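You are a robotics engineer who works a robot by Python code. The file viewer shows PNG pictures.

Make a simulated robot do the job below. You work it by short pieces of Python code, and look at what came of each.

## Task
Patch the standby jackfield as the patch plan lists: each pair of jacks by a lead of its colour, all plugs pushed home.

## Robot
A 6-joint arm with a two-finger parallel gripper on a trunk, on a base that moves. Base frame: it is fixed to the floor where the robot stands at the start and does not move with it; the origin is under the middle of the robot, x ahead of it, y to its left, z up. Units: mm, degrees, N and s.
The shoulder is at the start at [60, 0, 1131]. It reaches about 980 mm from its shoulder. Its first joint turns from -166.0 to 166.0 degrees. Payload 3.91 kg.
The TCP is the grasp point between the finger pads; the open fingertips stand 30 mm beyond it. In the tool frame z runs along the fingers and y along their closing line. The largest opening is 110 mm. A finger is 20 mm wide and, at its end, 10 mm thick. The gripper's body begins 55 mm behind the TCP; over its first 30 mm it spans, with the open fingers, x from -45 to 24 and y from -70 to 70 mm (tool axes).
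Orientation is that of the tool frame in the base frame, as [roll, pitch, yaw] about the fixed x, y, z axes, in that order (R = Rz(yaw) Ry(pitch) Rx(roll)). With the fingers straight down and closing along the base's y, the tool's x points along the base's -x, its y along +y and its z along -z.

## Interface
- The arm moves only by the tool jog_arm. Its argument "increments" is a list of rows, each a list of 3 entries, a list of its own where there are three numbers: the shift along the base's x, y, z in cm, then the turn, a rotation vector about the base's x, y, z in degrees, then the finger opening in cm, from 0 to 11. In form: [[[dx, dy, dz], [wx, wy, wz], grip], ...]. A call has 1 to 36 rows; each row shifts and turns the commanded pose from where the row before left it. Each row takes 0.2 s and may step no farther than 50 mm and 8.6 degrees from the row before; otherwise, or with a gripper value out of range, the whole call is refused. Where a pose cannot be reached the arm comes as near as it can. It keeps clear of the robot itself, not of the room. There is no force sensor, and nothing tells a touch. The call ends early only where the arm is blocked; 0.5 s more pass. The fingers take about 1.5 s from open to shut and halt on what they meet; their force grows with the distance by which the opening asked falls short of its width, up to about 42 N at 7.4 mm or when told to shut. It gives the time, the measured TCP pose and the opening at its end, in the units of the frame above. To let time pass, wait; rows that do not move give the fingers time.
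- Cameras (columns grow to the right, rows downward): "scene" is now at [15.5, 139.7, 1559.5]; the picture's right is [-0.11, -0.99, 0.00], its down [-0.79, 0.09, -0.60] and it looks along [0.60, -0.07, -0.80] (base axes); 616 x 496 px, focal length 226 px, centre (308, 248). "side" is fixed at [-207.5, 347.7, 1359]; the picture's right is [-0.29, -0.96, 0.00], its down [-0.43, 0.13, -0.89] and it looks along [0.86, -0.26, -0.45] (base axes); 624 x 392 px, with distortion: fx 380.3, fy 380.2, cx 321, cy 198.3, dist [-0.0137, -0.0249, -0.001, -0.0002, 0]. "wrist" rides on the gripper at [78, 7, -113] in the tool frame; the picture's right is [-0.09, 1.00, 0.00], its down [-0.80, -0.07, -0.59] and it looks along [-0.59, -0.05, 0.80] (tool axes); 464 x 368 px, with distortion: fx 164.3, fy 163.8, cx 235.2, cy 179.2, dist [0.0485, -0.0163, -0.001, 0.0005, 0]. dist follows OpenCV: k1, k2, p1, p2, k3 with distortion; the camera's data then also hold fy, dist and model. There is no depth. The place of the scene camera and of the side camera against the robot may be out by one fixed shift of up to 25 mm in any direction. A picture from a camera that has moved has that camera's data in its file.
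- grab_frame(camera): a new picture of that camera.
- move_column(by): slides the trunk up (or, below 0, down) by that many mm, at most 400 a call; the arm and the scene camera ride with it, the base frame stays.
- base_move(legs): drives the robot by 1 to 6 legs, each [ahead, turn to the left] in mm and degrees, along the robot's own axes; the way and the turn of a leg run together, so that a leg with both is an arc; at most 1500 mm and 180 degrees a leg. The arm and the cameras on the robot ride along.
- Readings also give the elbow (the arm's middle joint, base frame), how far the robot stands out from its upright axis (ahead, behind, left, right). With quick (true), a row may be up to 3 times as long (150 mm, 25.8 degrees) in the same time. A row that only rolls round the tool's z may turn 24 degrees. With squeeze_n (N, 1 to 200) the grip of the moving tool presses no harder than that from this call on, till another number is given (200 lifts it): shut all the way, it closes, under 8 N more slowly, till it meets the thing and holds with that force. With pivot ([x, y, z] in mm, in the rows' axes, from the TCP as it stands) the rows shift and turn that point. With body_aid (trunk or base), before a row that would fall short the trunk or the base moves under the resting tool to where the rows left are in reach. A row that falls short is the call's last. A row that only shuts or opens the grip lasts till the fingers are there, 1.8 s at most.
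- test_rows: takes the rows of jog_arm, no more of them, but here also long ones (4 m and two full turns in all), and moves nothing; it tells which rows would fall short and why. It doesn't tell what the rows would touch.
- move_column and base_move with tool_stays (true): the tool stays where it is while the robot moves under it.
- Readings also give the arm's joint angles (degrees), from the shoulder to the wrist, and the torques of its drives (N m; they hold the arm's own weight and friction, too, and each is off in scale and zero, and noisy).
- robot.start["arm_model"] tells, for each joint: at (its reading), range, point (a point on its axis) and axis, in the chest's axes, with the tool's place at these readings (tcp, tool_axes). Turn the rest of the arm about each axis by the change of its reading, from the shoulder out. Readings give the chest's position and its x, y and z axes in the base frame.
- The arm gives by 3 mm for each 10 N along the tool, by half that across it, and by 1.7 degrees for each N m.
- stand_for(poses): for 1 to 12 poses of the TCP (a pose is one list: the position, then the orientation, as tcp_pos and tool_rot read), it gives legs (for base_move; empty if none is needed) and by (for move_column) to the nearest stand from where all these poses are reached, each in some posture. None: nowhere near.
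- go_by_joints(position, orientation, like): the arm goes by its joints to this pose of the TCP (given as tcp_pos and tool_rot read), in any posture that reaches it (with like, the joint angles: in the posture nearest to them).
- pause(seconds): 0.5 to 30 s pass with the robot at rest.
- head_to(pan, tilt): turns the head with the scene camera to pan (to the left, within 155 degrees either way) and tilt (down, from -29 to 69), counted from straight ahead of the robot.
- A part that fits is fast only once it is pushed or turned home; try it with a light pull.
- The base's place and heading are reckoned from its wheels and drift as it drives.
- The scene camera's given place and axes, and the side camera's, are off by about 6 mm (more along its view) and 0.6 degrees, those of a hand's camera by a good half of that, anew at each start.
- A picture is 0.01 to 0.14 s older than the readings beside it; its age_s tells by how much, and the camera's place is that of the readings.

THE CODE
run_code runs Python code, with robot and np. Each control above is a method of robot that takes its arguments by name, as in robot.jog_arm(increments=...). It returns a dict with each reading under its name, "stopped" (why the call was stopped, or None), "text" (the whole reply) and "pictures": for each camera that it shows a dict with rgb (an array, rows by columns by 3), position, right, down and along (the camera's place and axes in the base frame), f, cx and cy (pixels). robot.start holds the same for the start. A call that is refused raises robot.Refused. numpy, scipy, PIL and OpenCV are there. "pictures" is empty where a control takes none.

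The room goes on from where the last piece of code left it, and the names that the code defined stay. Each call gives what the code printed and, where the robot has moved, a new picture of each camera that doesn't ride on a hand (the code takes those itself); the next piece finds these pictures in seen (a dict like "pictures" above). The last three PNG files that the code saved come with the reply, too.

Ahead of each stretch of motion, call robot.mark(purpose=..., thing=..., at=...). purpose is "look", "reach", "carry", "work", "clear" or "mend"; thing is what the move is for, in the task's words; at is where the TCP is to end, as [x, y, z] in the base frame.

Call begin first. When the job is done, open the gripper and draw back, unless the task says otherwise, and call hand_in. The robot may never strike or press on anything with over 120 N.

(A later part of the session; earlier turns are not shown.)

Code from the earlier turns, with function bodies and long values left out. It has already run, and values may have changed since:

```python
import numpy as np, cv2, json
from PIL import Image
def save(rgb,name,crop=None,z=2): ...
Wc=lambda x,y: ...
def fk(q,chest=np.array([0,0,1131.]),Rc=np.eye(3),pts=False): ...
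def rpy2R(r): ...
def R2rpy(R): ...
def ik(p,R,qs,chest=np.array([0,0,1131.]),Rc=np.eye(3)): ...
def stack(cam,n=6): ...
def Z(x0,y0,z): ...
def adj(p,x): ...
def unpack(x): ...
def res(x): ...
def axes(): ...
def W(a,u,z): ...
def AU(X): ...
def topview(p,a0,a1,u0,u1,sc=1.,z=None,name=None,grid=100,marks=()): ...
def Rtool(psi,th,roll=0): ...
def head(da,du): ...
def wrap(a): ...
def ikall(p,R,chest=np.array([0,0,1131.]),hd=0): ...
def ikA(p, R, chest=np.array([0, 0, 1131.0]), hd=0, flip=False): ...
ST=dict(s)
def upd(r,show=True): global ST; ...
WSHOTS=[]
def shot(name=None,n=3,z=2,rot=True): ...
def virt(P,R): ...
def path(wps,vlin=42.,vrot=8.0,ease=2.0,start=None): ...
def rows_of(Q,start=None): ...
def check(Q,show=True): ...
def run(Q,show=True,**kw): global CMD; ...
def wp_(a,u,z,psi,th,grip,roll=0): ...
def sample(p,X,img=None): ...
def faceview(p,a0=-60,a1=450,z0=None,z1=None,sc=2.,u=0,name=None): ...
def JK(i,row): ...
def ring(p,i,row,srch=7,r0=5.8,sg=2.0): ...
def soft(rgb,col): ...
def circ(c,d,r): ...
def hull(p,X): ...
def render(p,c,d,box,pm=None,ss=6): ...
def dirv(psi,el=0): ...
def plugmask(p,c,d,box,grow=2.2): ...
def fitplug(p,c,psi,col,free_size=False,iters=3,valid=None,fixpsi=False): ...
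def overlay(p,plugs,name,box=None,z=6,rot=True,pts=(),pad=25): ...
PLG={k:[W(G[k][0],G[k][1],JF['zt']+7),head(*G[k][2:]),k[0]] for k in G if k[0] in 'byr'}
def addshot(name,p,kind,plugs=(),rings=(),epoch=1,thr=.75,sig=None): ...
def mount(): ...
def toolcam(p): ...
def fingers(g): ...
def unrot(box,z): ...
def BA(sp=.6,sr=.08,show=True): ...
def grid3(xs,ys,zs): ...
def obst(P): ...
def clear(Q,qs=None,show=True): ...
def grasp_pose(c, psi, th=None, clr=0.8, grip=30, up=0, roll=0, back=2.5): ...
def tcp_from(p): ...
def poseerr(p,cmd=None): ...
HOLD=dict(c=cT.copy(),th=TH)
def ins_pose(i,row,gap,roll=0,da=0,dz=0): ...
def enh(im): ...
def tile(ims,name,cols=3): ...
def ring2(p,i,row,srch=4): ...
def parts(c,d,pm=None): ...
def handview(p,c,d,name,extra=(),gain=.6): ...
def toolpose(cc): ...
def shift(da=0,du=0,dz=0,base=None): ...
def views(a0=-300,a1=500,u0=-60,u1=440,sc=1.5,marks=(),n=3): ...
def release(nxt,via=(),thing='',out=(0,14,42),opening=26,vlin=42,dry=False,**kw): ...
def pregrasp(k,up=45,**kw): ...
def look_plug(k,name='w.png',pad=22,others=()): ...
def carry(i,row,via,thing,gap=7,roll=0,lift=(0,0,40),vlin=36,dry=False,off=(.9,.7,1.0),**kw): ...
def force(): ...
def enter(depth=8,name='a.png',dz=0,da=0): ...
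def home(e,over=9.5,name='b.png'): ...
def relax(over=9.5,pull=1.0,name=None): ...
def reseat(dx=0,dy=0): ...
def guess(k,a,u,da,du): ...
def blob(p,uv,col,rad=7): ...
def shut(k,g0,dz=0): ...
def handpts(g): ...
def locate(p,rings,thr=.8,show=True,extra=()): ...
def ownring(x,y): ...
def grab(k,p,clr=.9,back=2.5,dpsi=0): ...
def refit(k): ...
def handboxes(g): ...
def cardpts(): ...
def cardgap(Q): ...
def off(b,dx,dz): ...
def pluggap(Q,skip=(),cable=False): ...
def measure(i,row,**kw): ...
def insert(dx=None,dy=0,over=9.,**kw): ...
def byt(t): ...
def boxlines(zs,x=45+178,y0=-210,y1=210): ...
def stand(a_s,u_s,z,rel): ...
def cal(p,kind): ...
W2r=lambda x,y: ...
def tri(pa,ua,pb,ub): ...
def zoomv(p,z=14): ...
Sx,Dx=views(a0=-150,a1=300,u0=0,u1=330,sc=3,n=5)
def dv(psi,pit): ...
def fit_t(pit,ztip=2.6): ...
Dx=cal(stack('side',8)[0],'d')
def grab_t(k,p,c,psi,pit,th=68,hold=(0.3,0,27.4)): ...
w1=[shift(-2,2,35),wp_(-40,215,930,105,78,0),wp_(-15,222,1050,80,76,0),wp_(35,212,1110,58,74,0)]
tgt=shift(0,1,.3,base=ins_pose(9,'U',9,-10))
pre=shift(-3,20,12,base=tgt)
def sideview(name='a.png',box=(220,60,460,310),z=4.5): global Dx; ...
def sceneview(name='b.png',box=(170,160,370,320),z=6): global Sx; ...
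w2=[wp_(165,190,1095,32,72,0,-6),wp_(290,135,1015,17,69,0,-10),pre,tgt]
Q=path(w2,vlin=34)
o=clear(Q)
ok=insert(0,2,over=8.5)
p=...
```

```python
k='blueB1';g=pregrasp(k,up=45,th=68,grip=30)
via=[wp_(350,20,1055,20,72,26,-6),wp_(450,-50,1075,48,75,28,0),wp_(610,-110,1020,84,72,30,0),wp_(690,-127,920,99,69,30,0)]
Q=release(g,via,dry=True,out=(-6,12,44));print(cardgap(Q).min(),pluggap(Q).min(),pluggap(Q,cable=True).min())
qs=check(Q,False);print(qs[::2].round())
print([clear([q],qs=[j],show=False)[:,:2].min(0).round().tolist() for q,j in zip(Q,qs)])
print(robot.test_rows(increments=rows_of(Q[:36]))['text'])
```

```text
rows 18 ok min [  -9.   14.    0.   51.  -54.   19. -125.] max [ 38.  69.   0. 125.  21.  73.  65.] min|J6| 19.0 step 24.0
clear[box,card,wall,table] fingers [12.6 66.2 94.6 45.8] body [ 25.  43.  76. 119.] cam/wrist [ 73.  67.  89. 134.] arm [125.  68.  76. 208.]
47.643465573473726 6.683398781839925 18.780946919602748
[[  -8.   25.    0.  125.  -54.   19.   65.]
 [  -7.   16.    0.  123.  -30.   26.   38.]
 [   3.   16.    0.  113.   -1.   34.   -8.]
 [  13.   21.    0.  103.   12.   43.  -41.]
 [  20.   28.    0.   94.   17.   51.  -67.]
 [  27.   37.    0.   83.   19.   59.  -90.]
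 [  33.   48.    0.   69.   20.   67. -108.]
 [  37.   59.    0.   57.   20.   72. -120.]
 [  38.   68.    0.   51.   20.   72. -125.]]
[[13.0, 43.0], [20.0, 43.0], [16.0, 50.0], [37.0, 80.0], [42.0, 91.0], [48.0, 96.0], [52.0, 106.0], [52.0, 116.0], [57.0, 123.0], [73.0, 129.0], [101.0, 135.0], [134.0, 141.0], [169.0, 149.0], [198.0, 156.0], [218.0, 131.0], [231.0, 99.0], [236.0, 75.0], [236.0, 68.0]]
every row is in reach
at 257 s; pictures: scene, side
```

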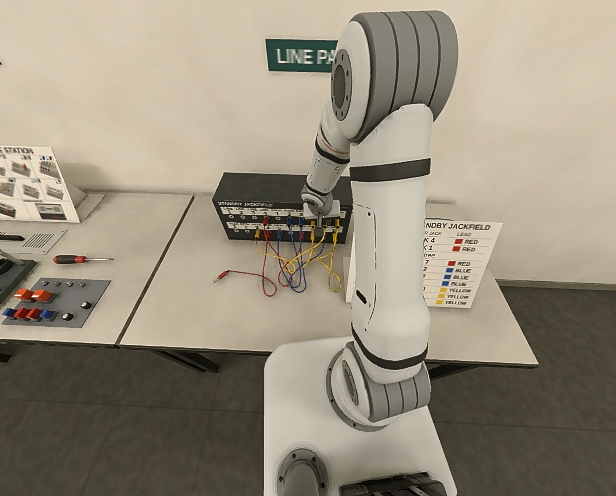

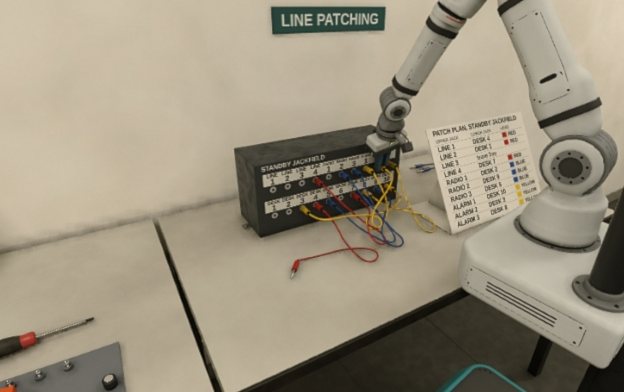

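```python
via[0]=wp_(350,27,1058,20,72,26,-6)
r=release(g,via,thing='blue lead, plug for DESK 2',out=(-6,13,44))
p=look_plug(k,others=('blueB2',));sideview('a.png',box=(380,20,624,260))
print(ST['text'] if 'text' in ST else ST)
```

```text
rows 18 ok min [  -9.   13.    0.   51.  -54.   19. -125.] max [ 38.  69.   0. 125.  21.  73.  65.] min|J6| 19.0 step 24.0
clear[box,card,wall,table] fingers [12.7 64.9 94.6 45.8] body [ 25.  42.  76. 119.] cam/wrist [ 73.  67.  89. 134.] arm [125.  68.  76. 208.]
t 261.3 tcp(a,u,z) [ 700.75 -129.76  856.7 ] err [ 1.7  -1.38 -0.9 ] [-0.15  0.25  0.2 ] grip 30.5 q [37.7, 69.4, 0.0, 49.9, 20.3, 72.2, -125.1]
blueB1 at [ 686.24 -131.38  786.64] moved [-2.53 -2.61] psi 100.7 was 101.1 rms 0.1
blueB2 at [ 688.19 -173.05  786.64] moved [-2.16 -2.88] psi 100.5 was 101.8 rms 0.11
pose err [3.64 0.61 0.48] [-0.14  0.24  0.18]
t: 261.3
tcp_pos: [982.7, -447.0, 856.7]
tool_rot: [179.7, 21.9, -78.8]
grip_width: 30.5
joint angles: [37.7, 69.4, 0.0, 49.9, 20.3, 72.2, -125.1]
joint torques: [-0.54, -21.65, -0.44, -4.83, 0.41, 0.03, 0.02]
elbow: [670.6, -430.1, 1198.2]
joints allow a turn about the tool's z of: [290.0, -40.0]
trunk travel left (down, up): [-516.0, 94.0]
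robot x, y, heading: [239.0, -349.1, 22.1]
stands out: [706.0, 260.0, 263.0, 511.0]
chest position: [241.5, -346.7, 1090.3]
chest axes: [[0.9262, 0.377, -0.0001], [-0.377, 0.9262, 0.0], [0.0001, 0.0, 1.0]]
head pan, tilt: [-6.4, 53.0]
at 261 s; pictures: scene, side, w.png, a.png
```

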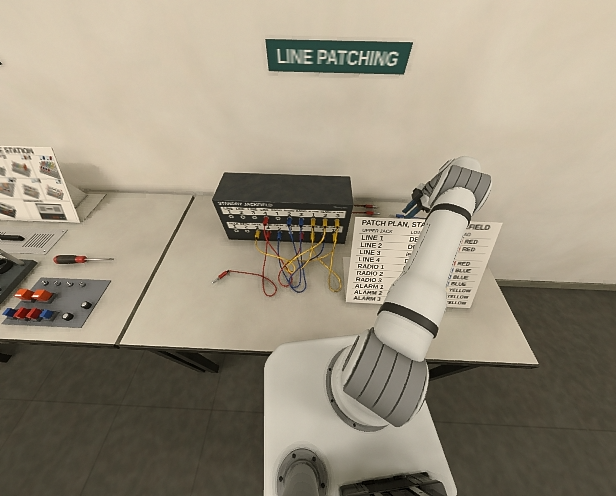

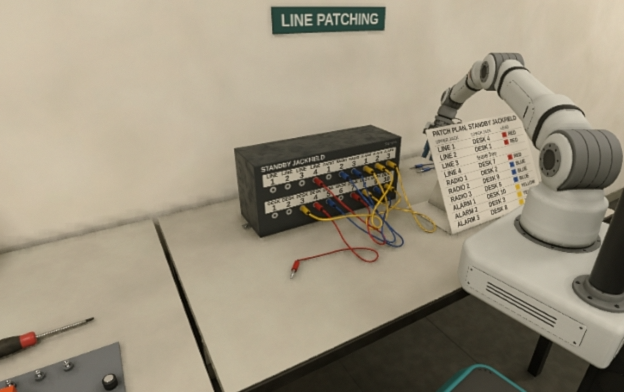

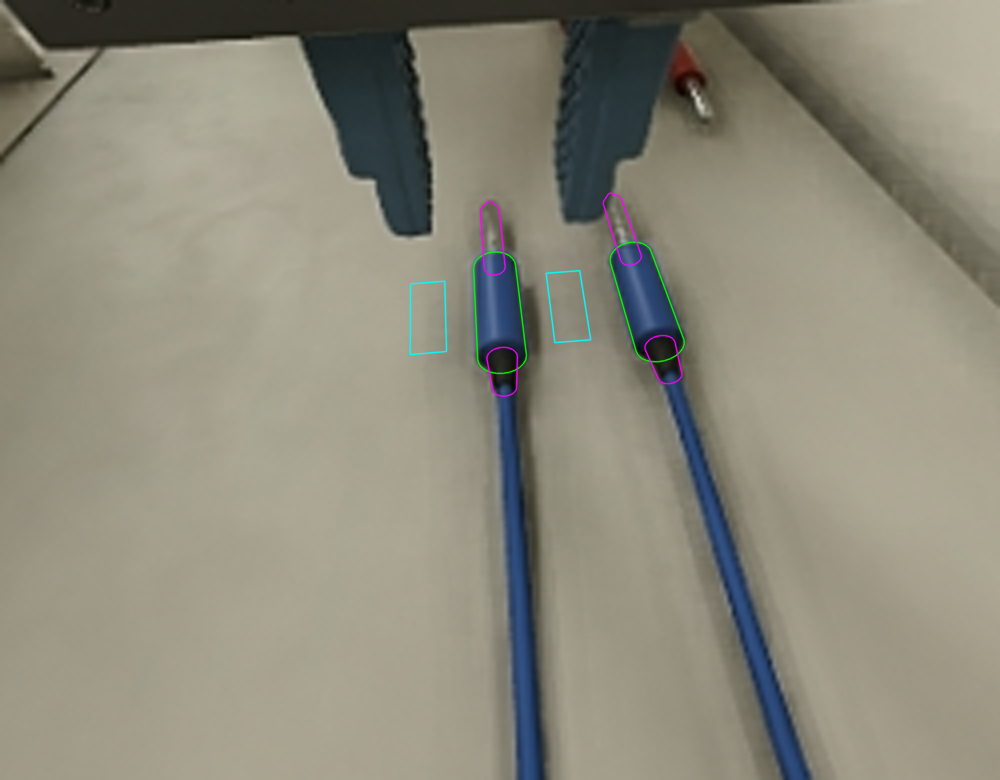

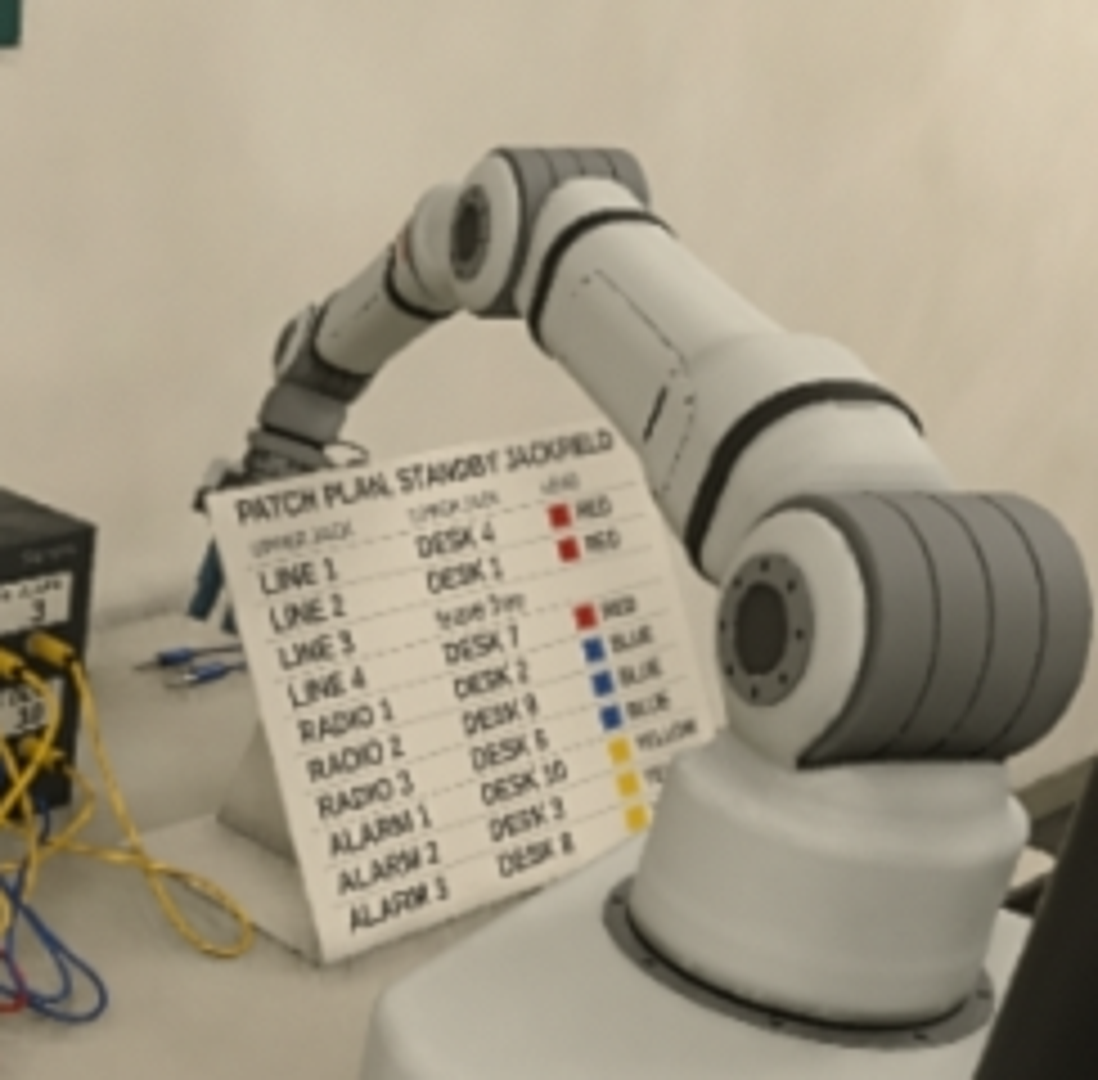

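```python
p=grab('blueB1',p)
w=[shift(1,1,35),wp_(706,-120,1000,95,63,0),wp_(705,-110,1200,78,50,0),wp_(680,-95,1390,52,36,0),wp_(620,-80,1535,30,27,0),wp_(550,-70,1590,20,24,0)]
Q=path(w,vlin=36,ease=2.5);o=clear(Q);print(cardgap(Q).min())
assert o is not None and o[1:].min()>20
t=robot.test_rows(increments=rows_of(Q[:36]))['text'];print(t)
assert 'every row' in t
robot.mark(purpose='carry',thing='blue lead, plug for DESK 2',at=ins_pose(2,'L',-31,-10)[:3].round().tolist())
run(Q)
Sx=cal(stack('scene',1)[0],'s');Dx=cal(stack('side',1)[0],'d')
im=Dx['rgb'][0:220,300:520];Image.fromarray(im).resize((220*4,220*4),Image.BICUBIC).save('a.png')
im=Sx['rgb'][0:260,260:470];Image.fromarray(im).resize((210*4,260*4),Image.BICUBIC).save('b.png')
```

```text
t 263.2 tcp(a,u,z) [ 696.26 -129.87  813.2 ] err [2.56 0.49 1.04] [-0.15  0.26 -0.07] grip 11.8 q [37.6, 73.0, 0.0, 49.6, 20.8, 69.0, -125.7]
pose err [2.32 0.65 1.04] [-0.28  0.32 -0.01] corner z 1.4
hold [ 0.68  0.   28.33] [ 0.34  0.   27.97]
rows 26 ok min [  29.   10.    0.   44.   21.   56. -126.] max [ 46.  72.   0.  55.  53.  95. -30.] min|J6| 56.0 step 7.0
clear[box,card,wall,table] fingers [235.4 190.3 110.9   7.4] body [234. 155.  77.  81.] cam/wrist [261. 170.  91.  96.] arm [220.  43.  78. 169.]
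161.03430107003413
every row is in reach
t 269.0 tcp(a,u,z) [ 550.32  -73.55 1590.5 ] err [3.53 0.49 0.5 ] [-0.22  0.13  0.13] grip 11.7 q [29.3, 10.2, 0.0, 53.6, 29.9, 56.7, -29.6]
at 269 s; pictures: scene, side, a.png, b.png
```

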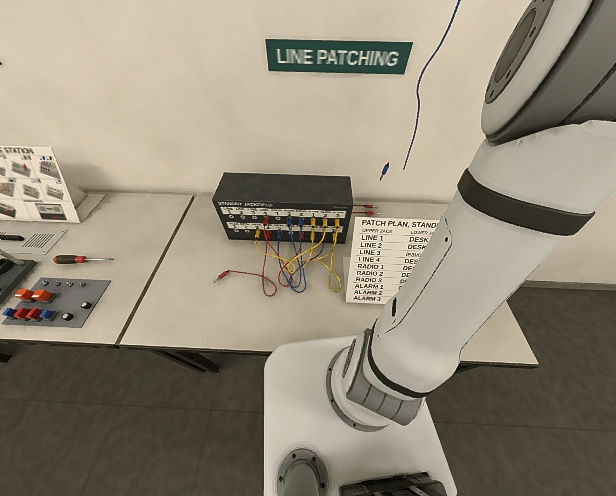

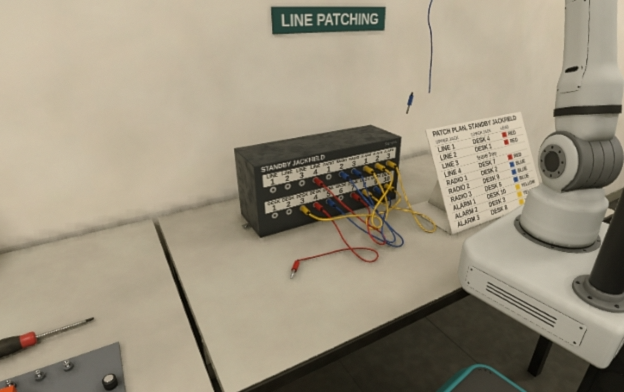

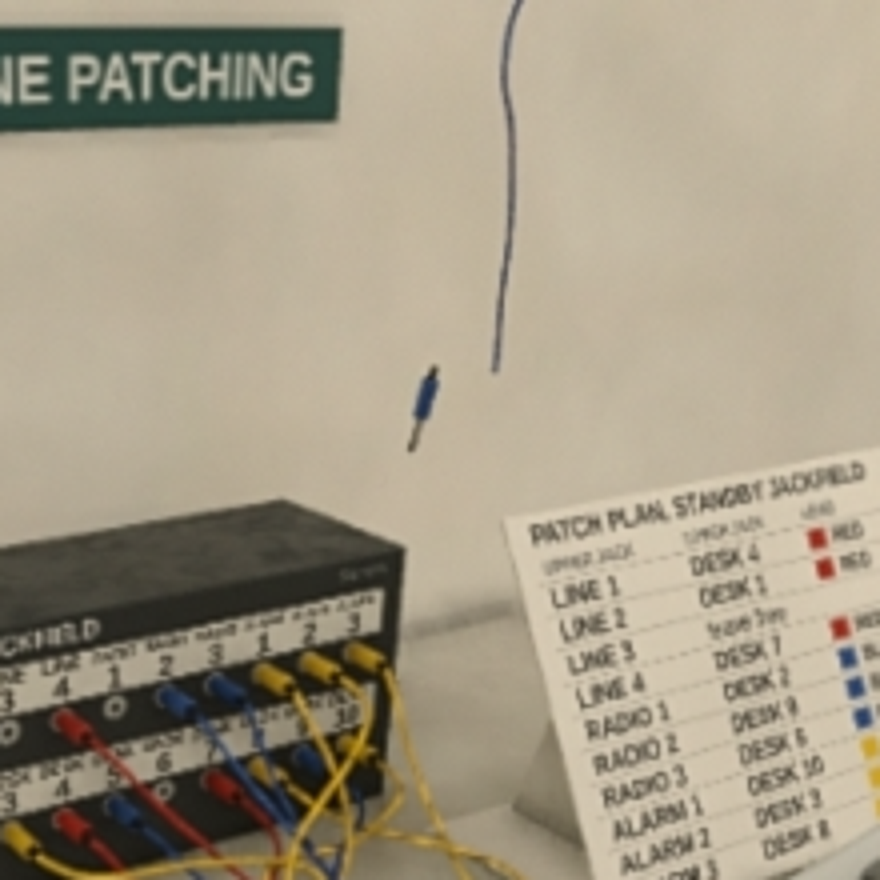

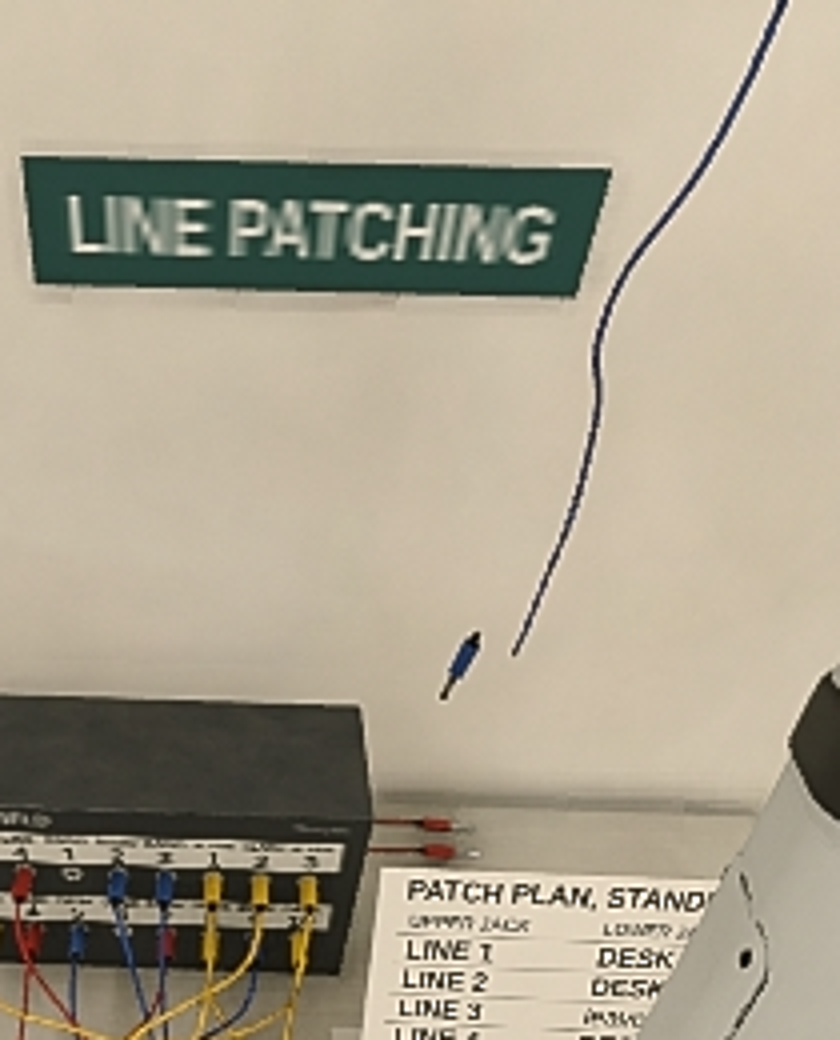

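```python
w=[wp_(430,-66,1590,20,24,0),wp_(200,-25,1590,28,24,0),wp_(-20,95,1540,45,26,0),wp_(-140,180,1440,54,30,0),wp_(-172,200,1355,56,34,0)]
Q=path(w,vlin=36,ease=4);o=clear(Q)
t=robot.test_rows(increments=rows_of(Q[:36]))['text'];print(t)
assert o is not None and 'every row' in t
robot.mark(purpose='carry',thing='blue lead, plug for DESK 2',at=ins_pose(2,'L',-31,-10)[:3].round().tolist())
run(Q)
```

```text
rows 29 ok min [-60.   4.   0.  55. -36.  38. -29.] max [29. 16.  0. 79. 30. 56. 46.] min|J6| 38.0 step 6.0
clear[box,card,wall,table] fingers [404.5 556.1 159.4 549.7] body [428. 554. 219. 586.] cam/wrist [455. 490. 268. 547.] arm [451. 307. 318. 543.]
every row is in reach
t 277.9 tcp(a,u,z) [-173.    197.85 1353.8 ] err [ 1.87  1.46 -1.2 ] [ 0.11 -0.01  0.18] grip 11.7 q [-59.6, 16.1, 0.0, 79.1, -36.3, 37.3, 45.4]
at 278 s; pictures: scene, side
```

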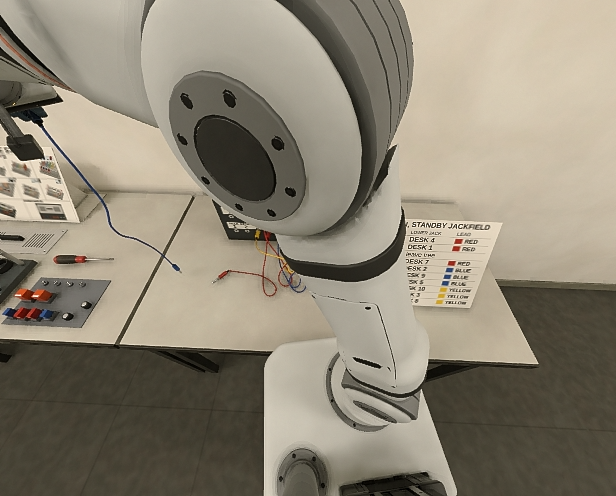

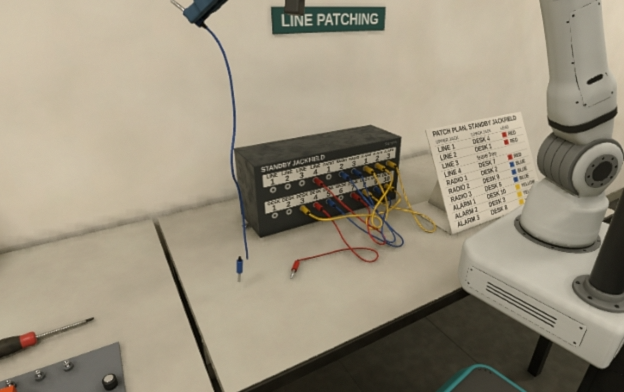

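```python
tgt=shift(0,1,.6,base=ins_pose(2,'L',9,-12));pre=shift(-5,20,14,base=tgt)
Q=path([wp_(-168,200,1312,56,36,0),wp_(-142,197,1260,53,41,0),wp_(-62,180,1150,43,52,0,-3),wp_(-2,140,1000,24,63,0,-10),pre,tgt],vlin=34,ease=2.5);o=clear(Q);print(pluggap(Q).min(),pluggap(Q,cable=True).min())
assert o is not None
robot.mark(purpose='carry',thing='blue lead, plug for DESK 2',at=ins_pose(2,'L',-31,-12)[:3].round().tolist())
r=run(Q);HOLD.update(i=2,row='L',thing='blue lead, plug for DESK 2')
e,ax,p=measure(2,'L',name='a.png');save(p['rgb'][::-1,::-1],'w.png')
```

```text
rows 20 ok min [-60.  15.   0.  80. -43.  34.  46.] max [-40.  48.   0. 106. -37.  40.  83.] min|J6| 34.0 step 4.0
clear[box,card,wall,table] fingers [ 45.6 373.9 307.6  52.6] body [ 45. 340. 307. 115.] cam/wrist [ 71. 364. 333. 139.] arm [ 95. 292. 345. 212.]
21.809103939783878 24.106806457311325
t 282.5 tcp(a,u,z) [ 38.23  62.04 864.  ] err [ 4.13  0.03 -1.81] [-0.17 -0.06 -0.05] grip 11.8 q [-40.1, 47.8, 0.0, 96.8, -42.8, 37.3, 81.9]
tip-jack [1.27 6.99 1.21] axis [ 0.18 -0.04] rings ['L6'] hand-cmd(a,u,z) [ 1.   -3.05  0.62] tq [-0.25, -17.73, -0.4, -3.63, -0.21, 0.1, -0.06]
at 283 s; pictures: scene, side, a.png, w.png
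```

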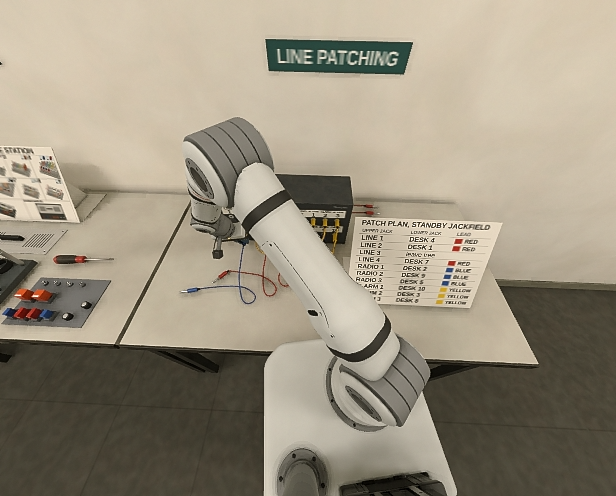

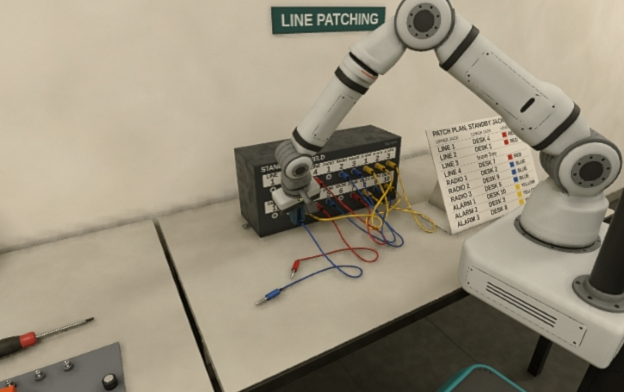

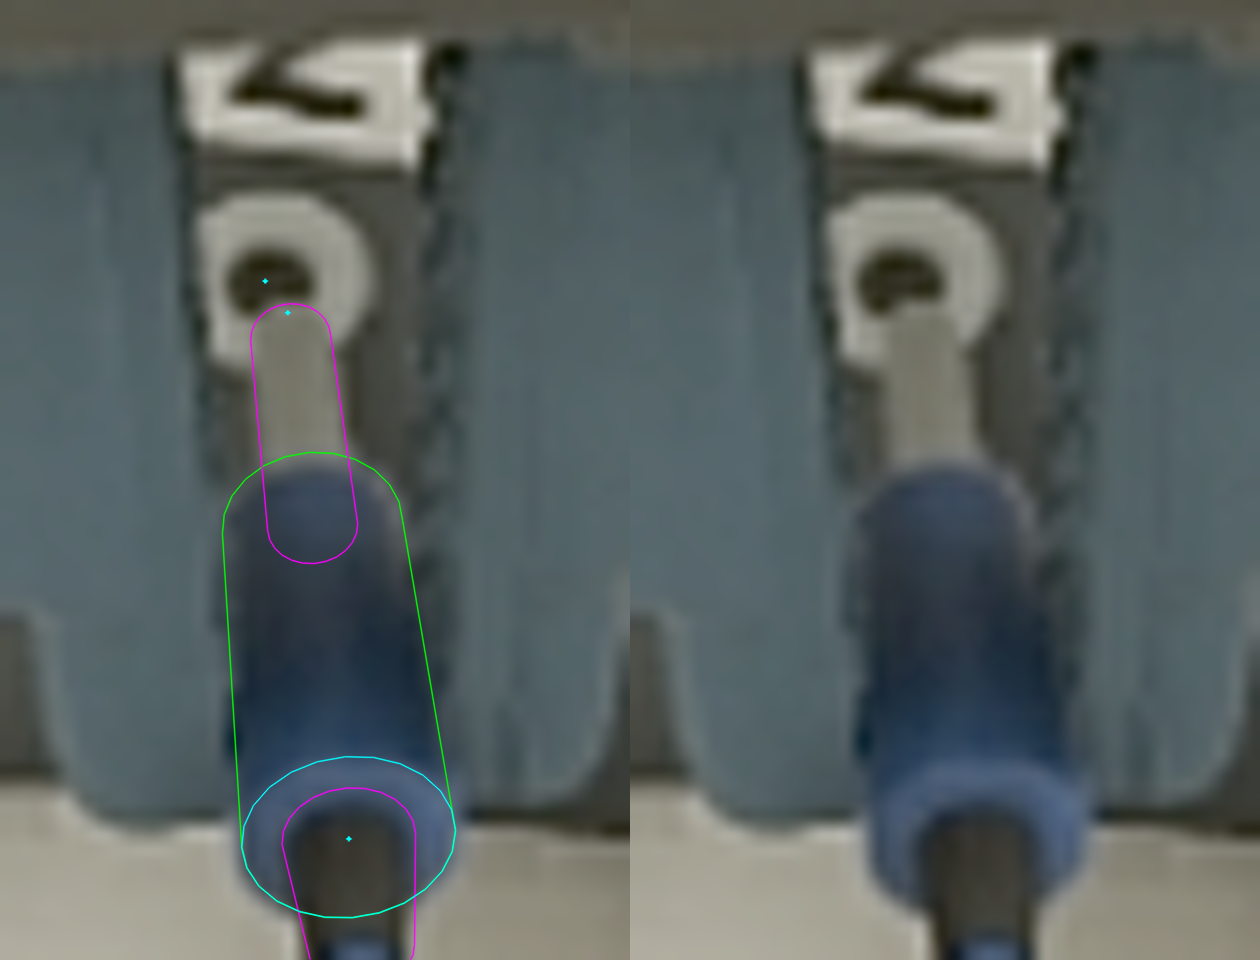

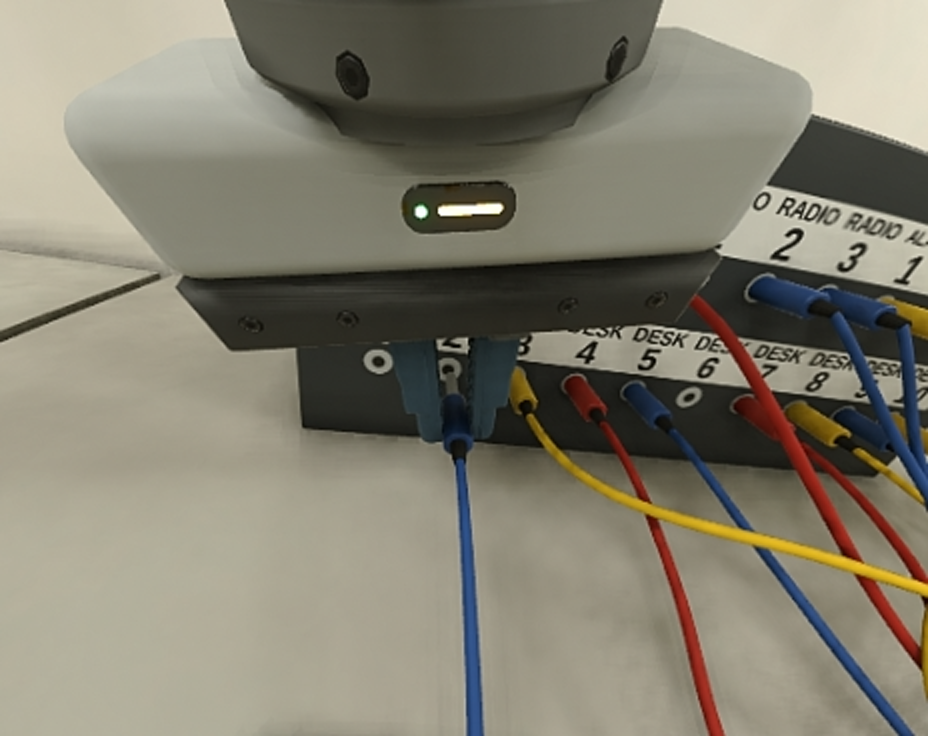

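```python
ownring(271,282)
ok=insert(0,2,over=8.5,dz=-.3)
if ok: e,ax,p=measure(2,'L',name='w.png',show=False)
Sx,Dx=views(a0=-200,a1=250,u0=0,u1=330,sc=3,n=4)
```

```text
correct -0.7641017510295285 -1.4712643105720418 gap 6.8376491825908134
tip-jack [ 0.68 -8.92 -0.56] axis [ 0.38 -0.02] rings ['U5', 'L6'] hand-cmd(a,u,z) [ 0.84 -3.49  0.67] tq [-0.01, -17.39, -0.25, -3.83, -0.25, 0.1, -0.03]
tip-jack [  0.47 -31.36  -0.31] axis [ 0.33 -0.7 ] rings ['L6'] hand-cmd(a,u,z) [0.69 3.85 1.59] tq [10.04, -18.55, -0.3, -7.57, -2.61, -0.68, -0.01]
lag 7.6
tip-jack [ -0.14 -30.45   0.71] axis [0.12 0.17] rings ['L6'] hand-cmd(a,u,z) [ 0.37 -4.46  1.77] tq [-3.38, -17.61, -0.5, -1.89, 0.62, 0.34, -0.04]
moved on pull [-0.6   0.91  1.02]
at 286 s; pictures: scene, side, w.png, a.png, b.png
```

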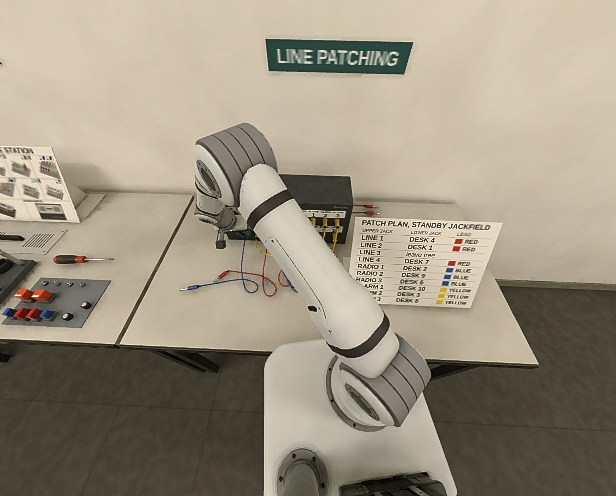

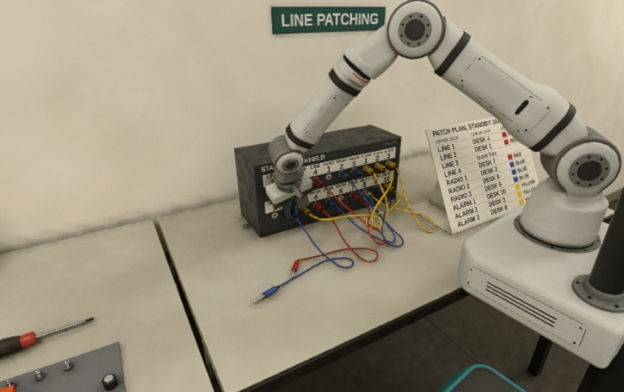

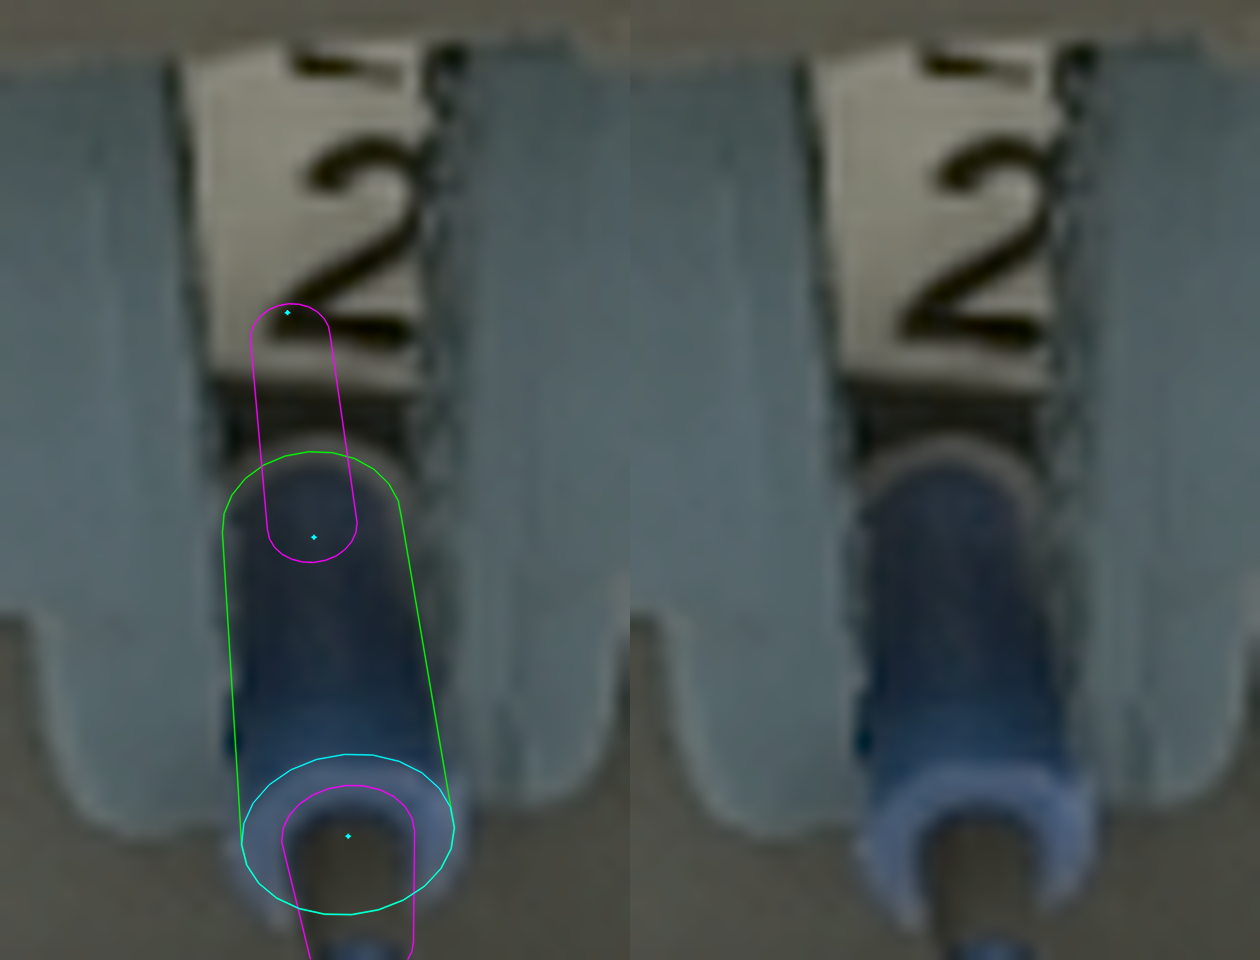

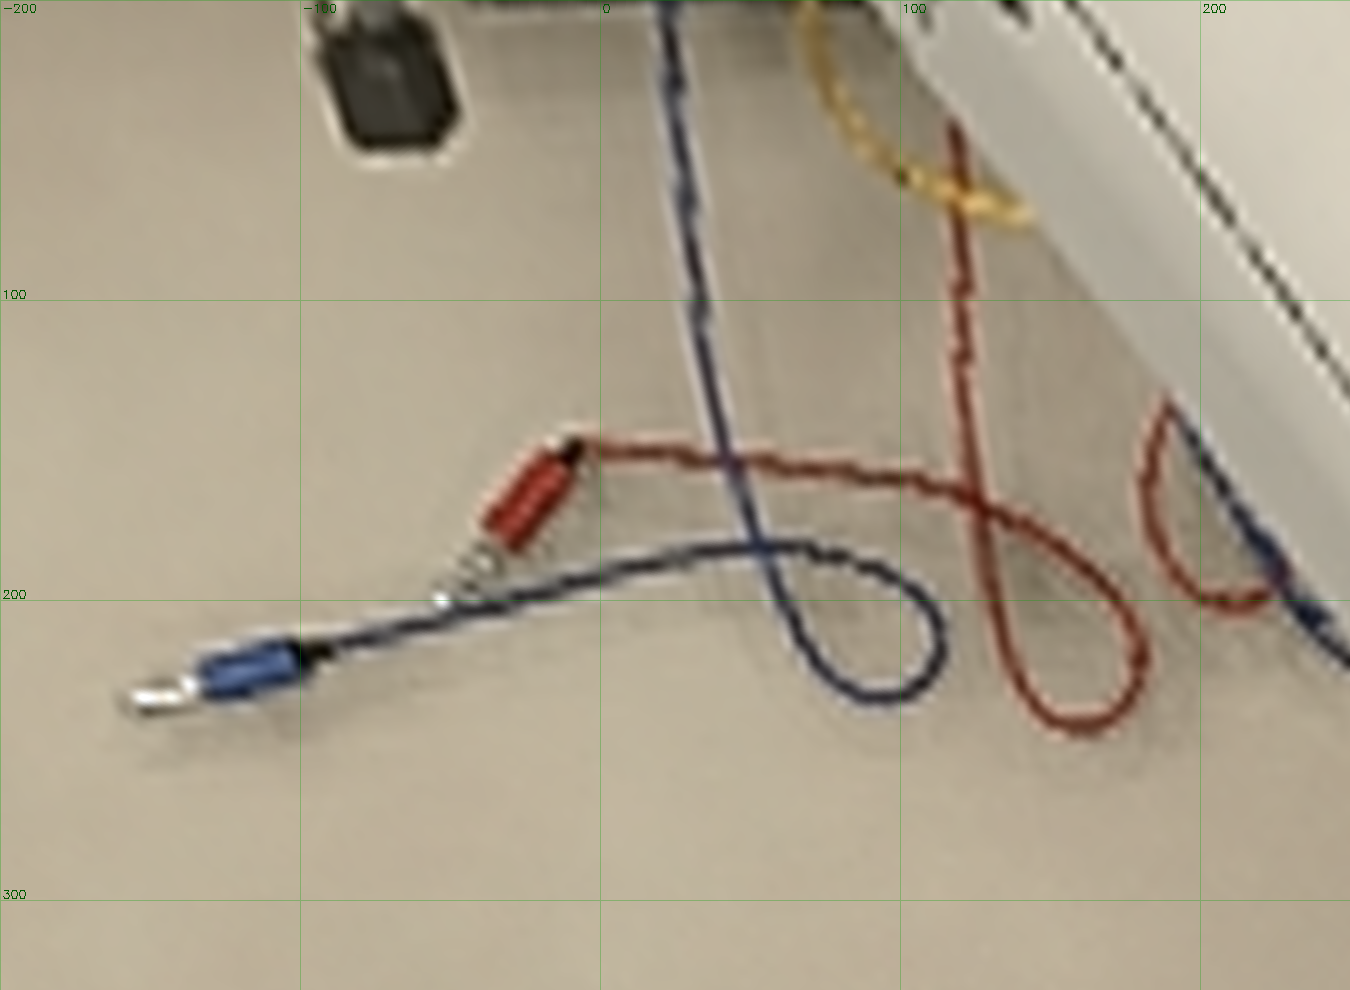

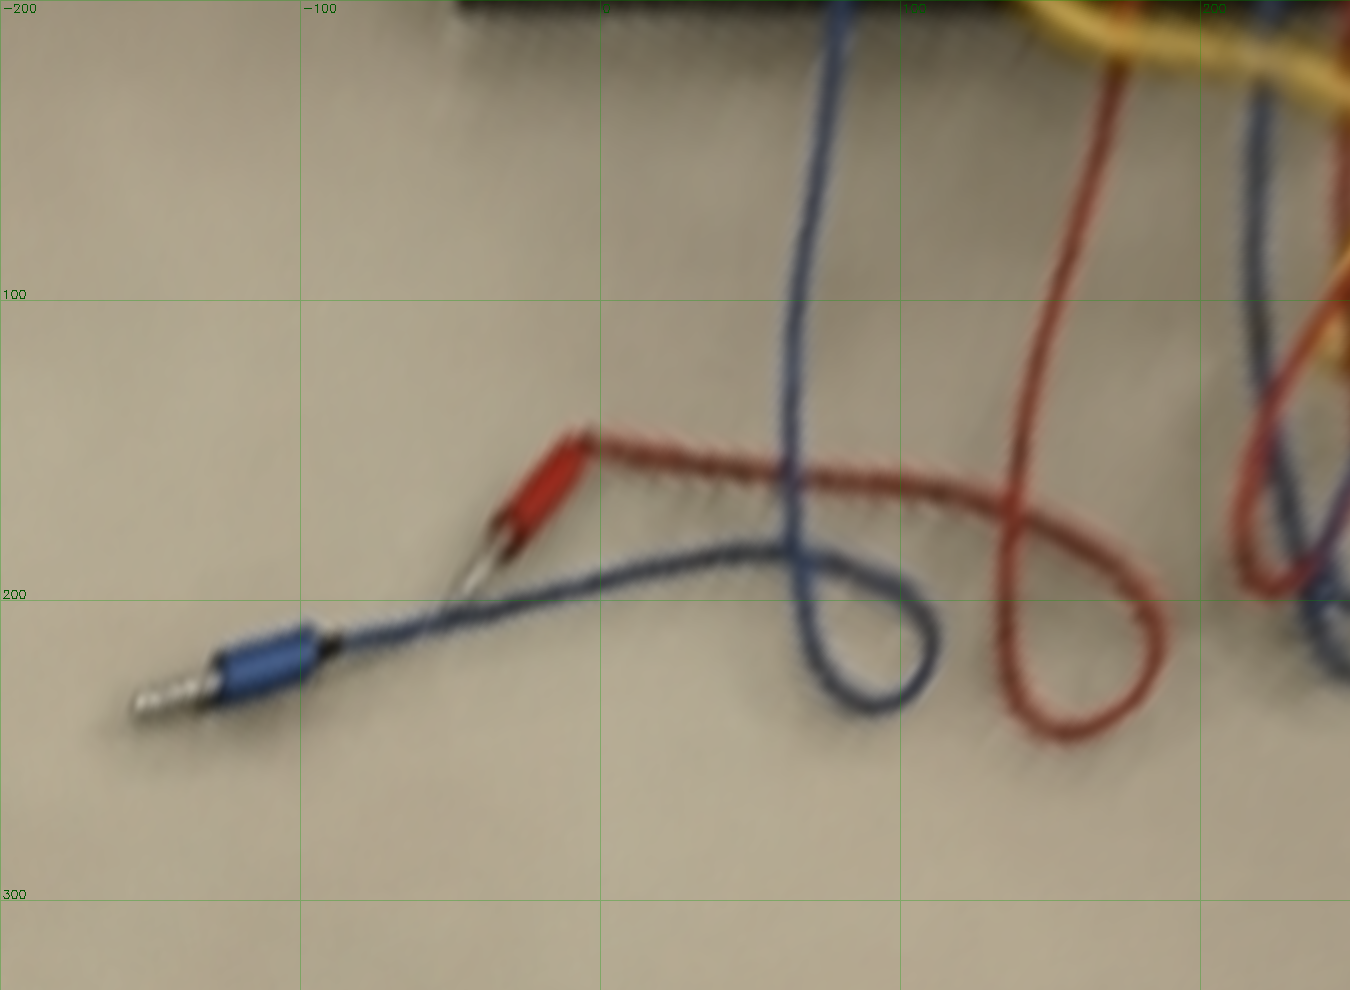

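```python
rec=[];
for s in WSHOTS[-8:]:
    if not rec or abs(s['t']-rec[-1]['t'])>.2: rec.append(s)
print([s['t'] for s in rec])
u9=[s for s in WSHOTS if 250<s.get('t',0)<258][-1]
Image.fromarray(np.hstack([zoomv(s) for s in rec[-2:]+[u9]])).save('a.png')
guess('blueB2',-113,224,-.97,.25);refit('blueB2');guess('redB1',-24,168,-.66,.75);refit('redB1');print(PLG['blueB2'][1],PLG['redB1'][1])
k='blueB2';g=pregrasp(k,up=45,th=68,grip=30)
via=[wp_(0,105,920,48,73,26,-6),wp_(-70,185,895,98,72,29,0)]
Q=release(g,via,dry=True,out=(-8,15,40));print(pluggap(Q).min(),pluggap(Q,cable=True).min())
qs=check(Q,False);print(qs[::3].round())
for roll in(0,-6,6):
    q=ins_pose(5,'U',-31-6,roll);q2=ins_pose(5,'U',9,roll);qo=q.copy();qo[6]=26;print(roll,pluggap([q,qo,q2]).round(1),pluggap([q,qo,q2],cable=True).round(1));clear([q,q2])
```

```text
[261.3, 263.2, 282.5, 283.9, 285.2, 286.4]
[array([-113.  ,  224.  ,  786.64]), array([-113.2 ,  224.7 ,  786.64])]
[array([-21.81, 167.76, 786.64]), array([-21.79, 168.61, 786.64])]
117.53648797207704 151.73628250129042
rows 17 ok min [-47.  38.   0.  92. -40.  19. -87.] max [-38.  49.   0. 106.  43.  41.  76.] min|J6| 19.0 step 16.0
clear[box,card,wall,table] fingers [ 13.2 369.2 275.2  45.8] body [ 13. 347. 275. 119.] cam/wrist [ 38. 338. 300. 134.] arm [ 70. 285. 312. 208.]
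6.117864204376264 20.164605654938715
[[-38.  49.   0.  92. -40.  39.  76.]
 [-41.  41.   0.  99. -35.  34.  62.]
 [-41.  38.   0. 104. -23.  24.  32.]
 [-42.  38.   0. 106.   1.  19.  -9.]
 [-44.  41.   0. 103.  23.  22. -50.]
 [-47.  46.   0. 101.  42.  24. -84.]]
0 [16.  10.3 20.4] [30.7 27.1 24.3]
rows 2 ok min [-26.  28.   0. 113. -43.  18.  63.] max [-23.  32.   0. 120. -35.  20.  74.] min|J6| 18.0 step 11.0
clear[box,card,wall,table] fingers [ -0.8 227.4 261.2 132. ] body [ 20. 192. 261. 206.] cam/wrist [ 59. 205. 286. 220.] arm [112. 205. 298. 294.]
-6 [14.   7.6 20. ] [29.2 25.4 21.8]
rows 2 ok min [-28.  29.   0. 110. -45.  25.  67.] max [-25.  33.   0. 118. -40.  27.  76.] min|J6| 25.0 step 8.0
clear[box,card,wall,table] fingers [ -0.8 235.  261.2 131. ] body [ 16. 200. 261. 199.] cam/wrist [ 58. 221. 286. 219.] arm [111. 226. 298. 293.]
6 [14.   7.6 20. ] [29.2 25.4 21.8]
rows 2 ok min [-23.  27.   0. 115. -37.  11.  54.] max [-20.  31.   0. 122. -25.  14.  69.] min|J6| 11.0 step 15.0
clear[box,card,wall,table] fingers [ -0.8 220.2 261.2 131. ] body [ 16. 179. 261. 199.] cam/wrist [ 58. 189. 286. 221.] arm [111. 183. 298. 293.]
at 286 s; pictures: a.png
```

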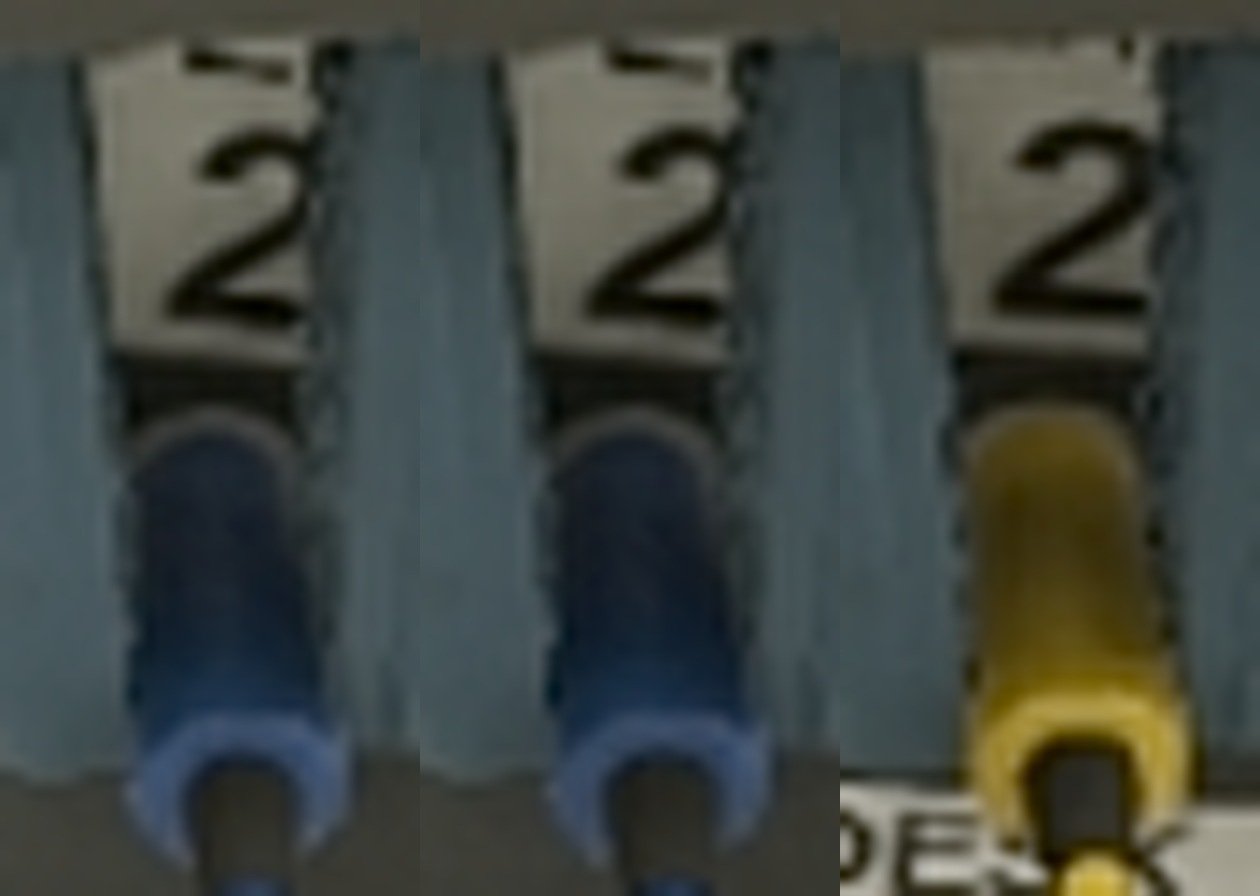

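```python
r=release(g,via,thing='blue lead, plug for RADIO 1',out=(-8,15,40))
p=look_plug(k)
```

```text
rows 17 ok min [-47.  38.   0.  92. -40.  19. -87.] max [-38.  49.   0. 106.  43.  41.  76.] min|J6| 19.0 step 16.0
clear[box,card,wall,table] fingers [ 13.2 369.2 275.2  45.8] body [ 13. 347. 275. 119.] cam/wrist [ 38. 338. 300. 134.] arm [ 70. 285. 312. 208.]
t 291.3 tcp(a,u,z) [-103.76  218.87  855.7 ] err [ 2.71  1.24 -1.9 ] [0.   0.21 0.04] grip 30.0 q [-46.6, 47.0, 0.0, 99.9, 43.1, 24.6, -87.0]
blueB2 at [-116.38  225.57  786.64] moved [-3.28  1.22] psi 119.8 was 117.5 rms 0.13
pose err [4.15 1.81 0.29] [-0.26  0.33 -0.14]
at 291 s; pictures: scene, side, w.png
```

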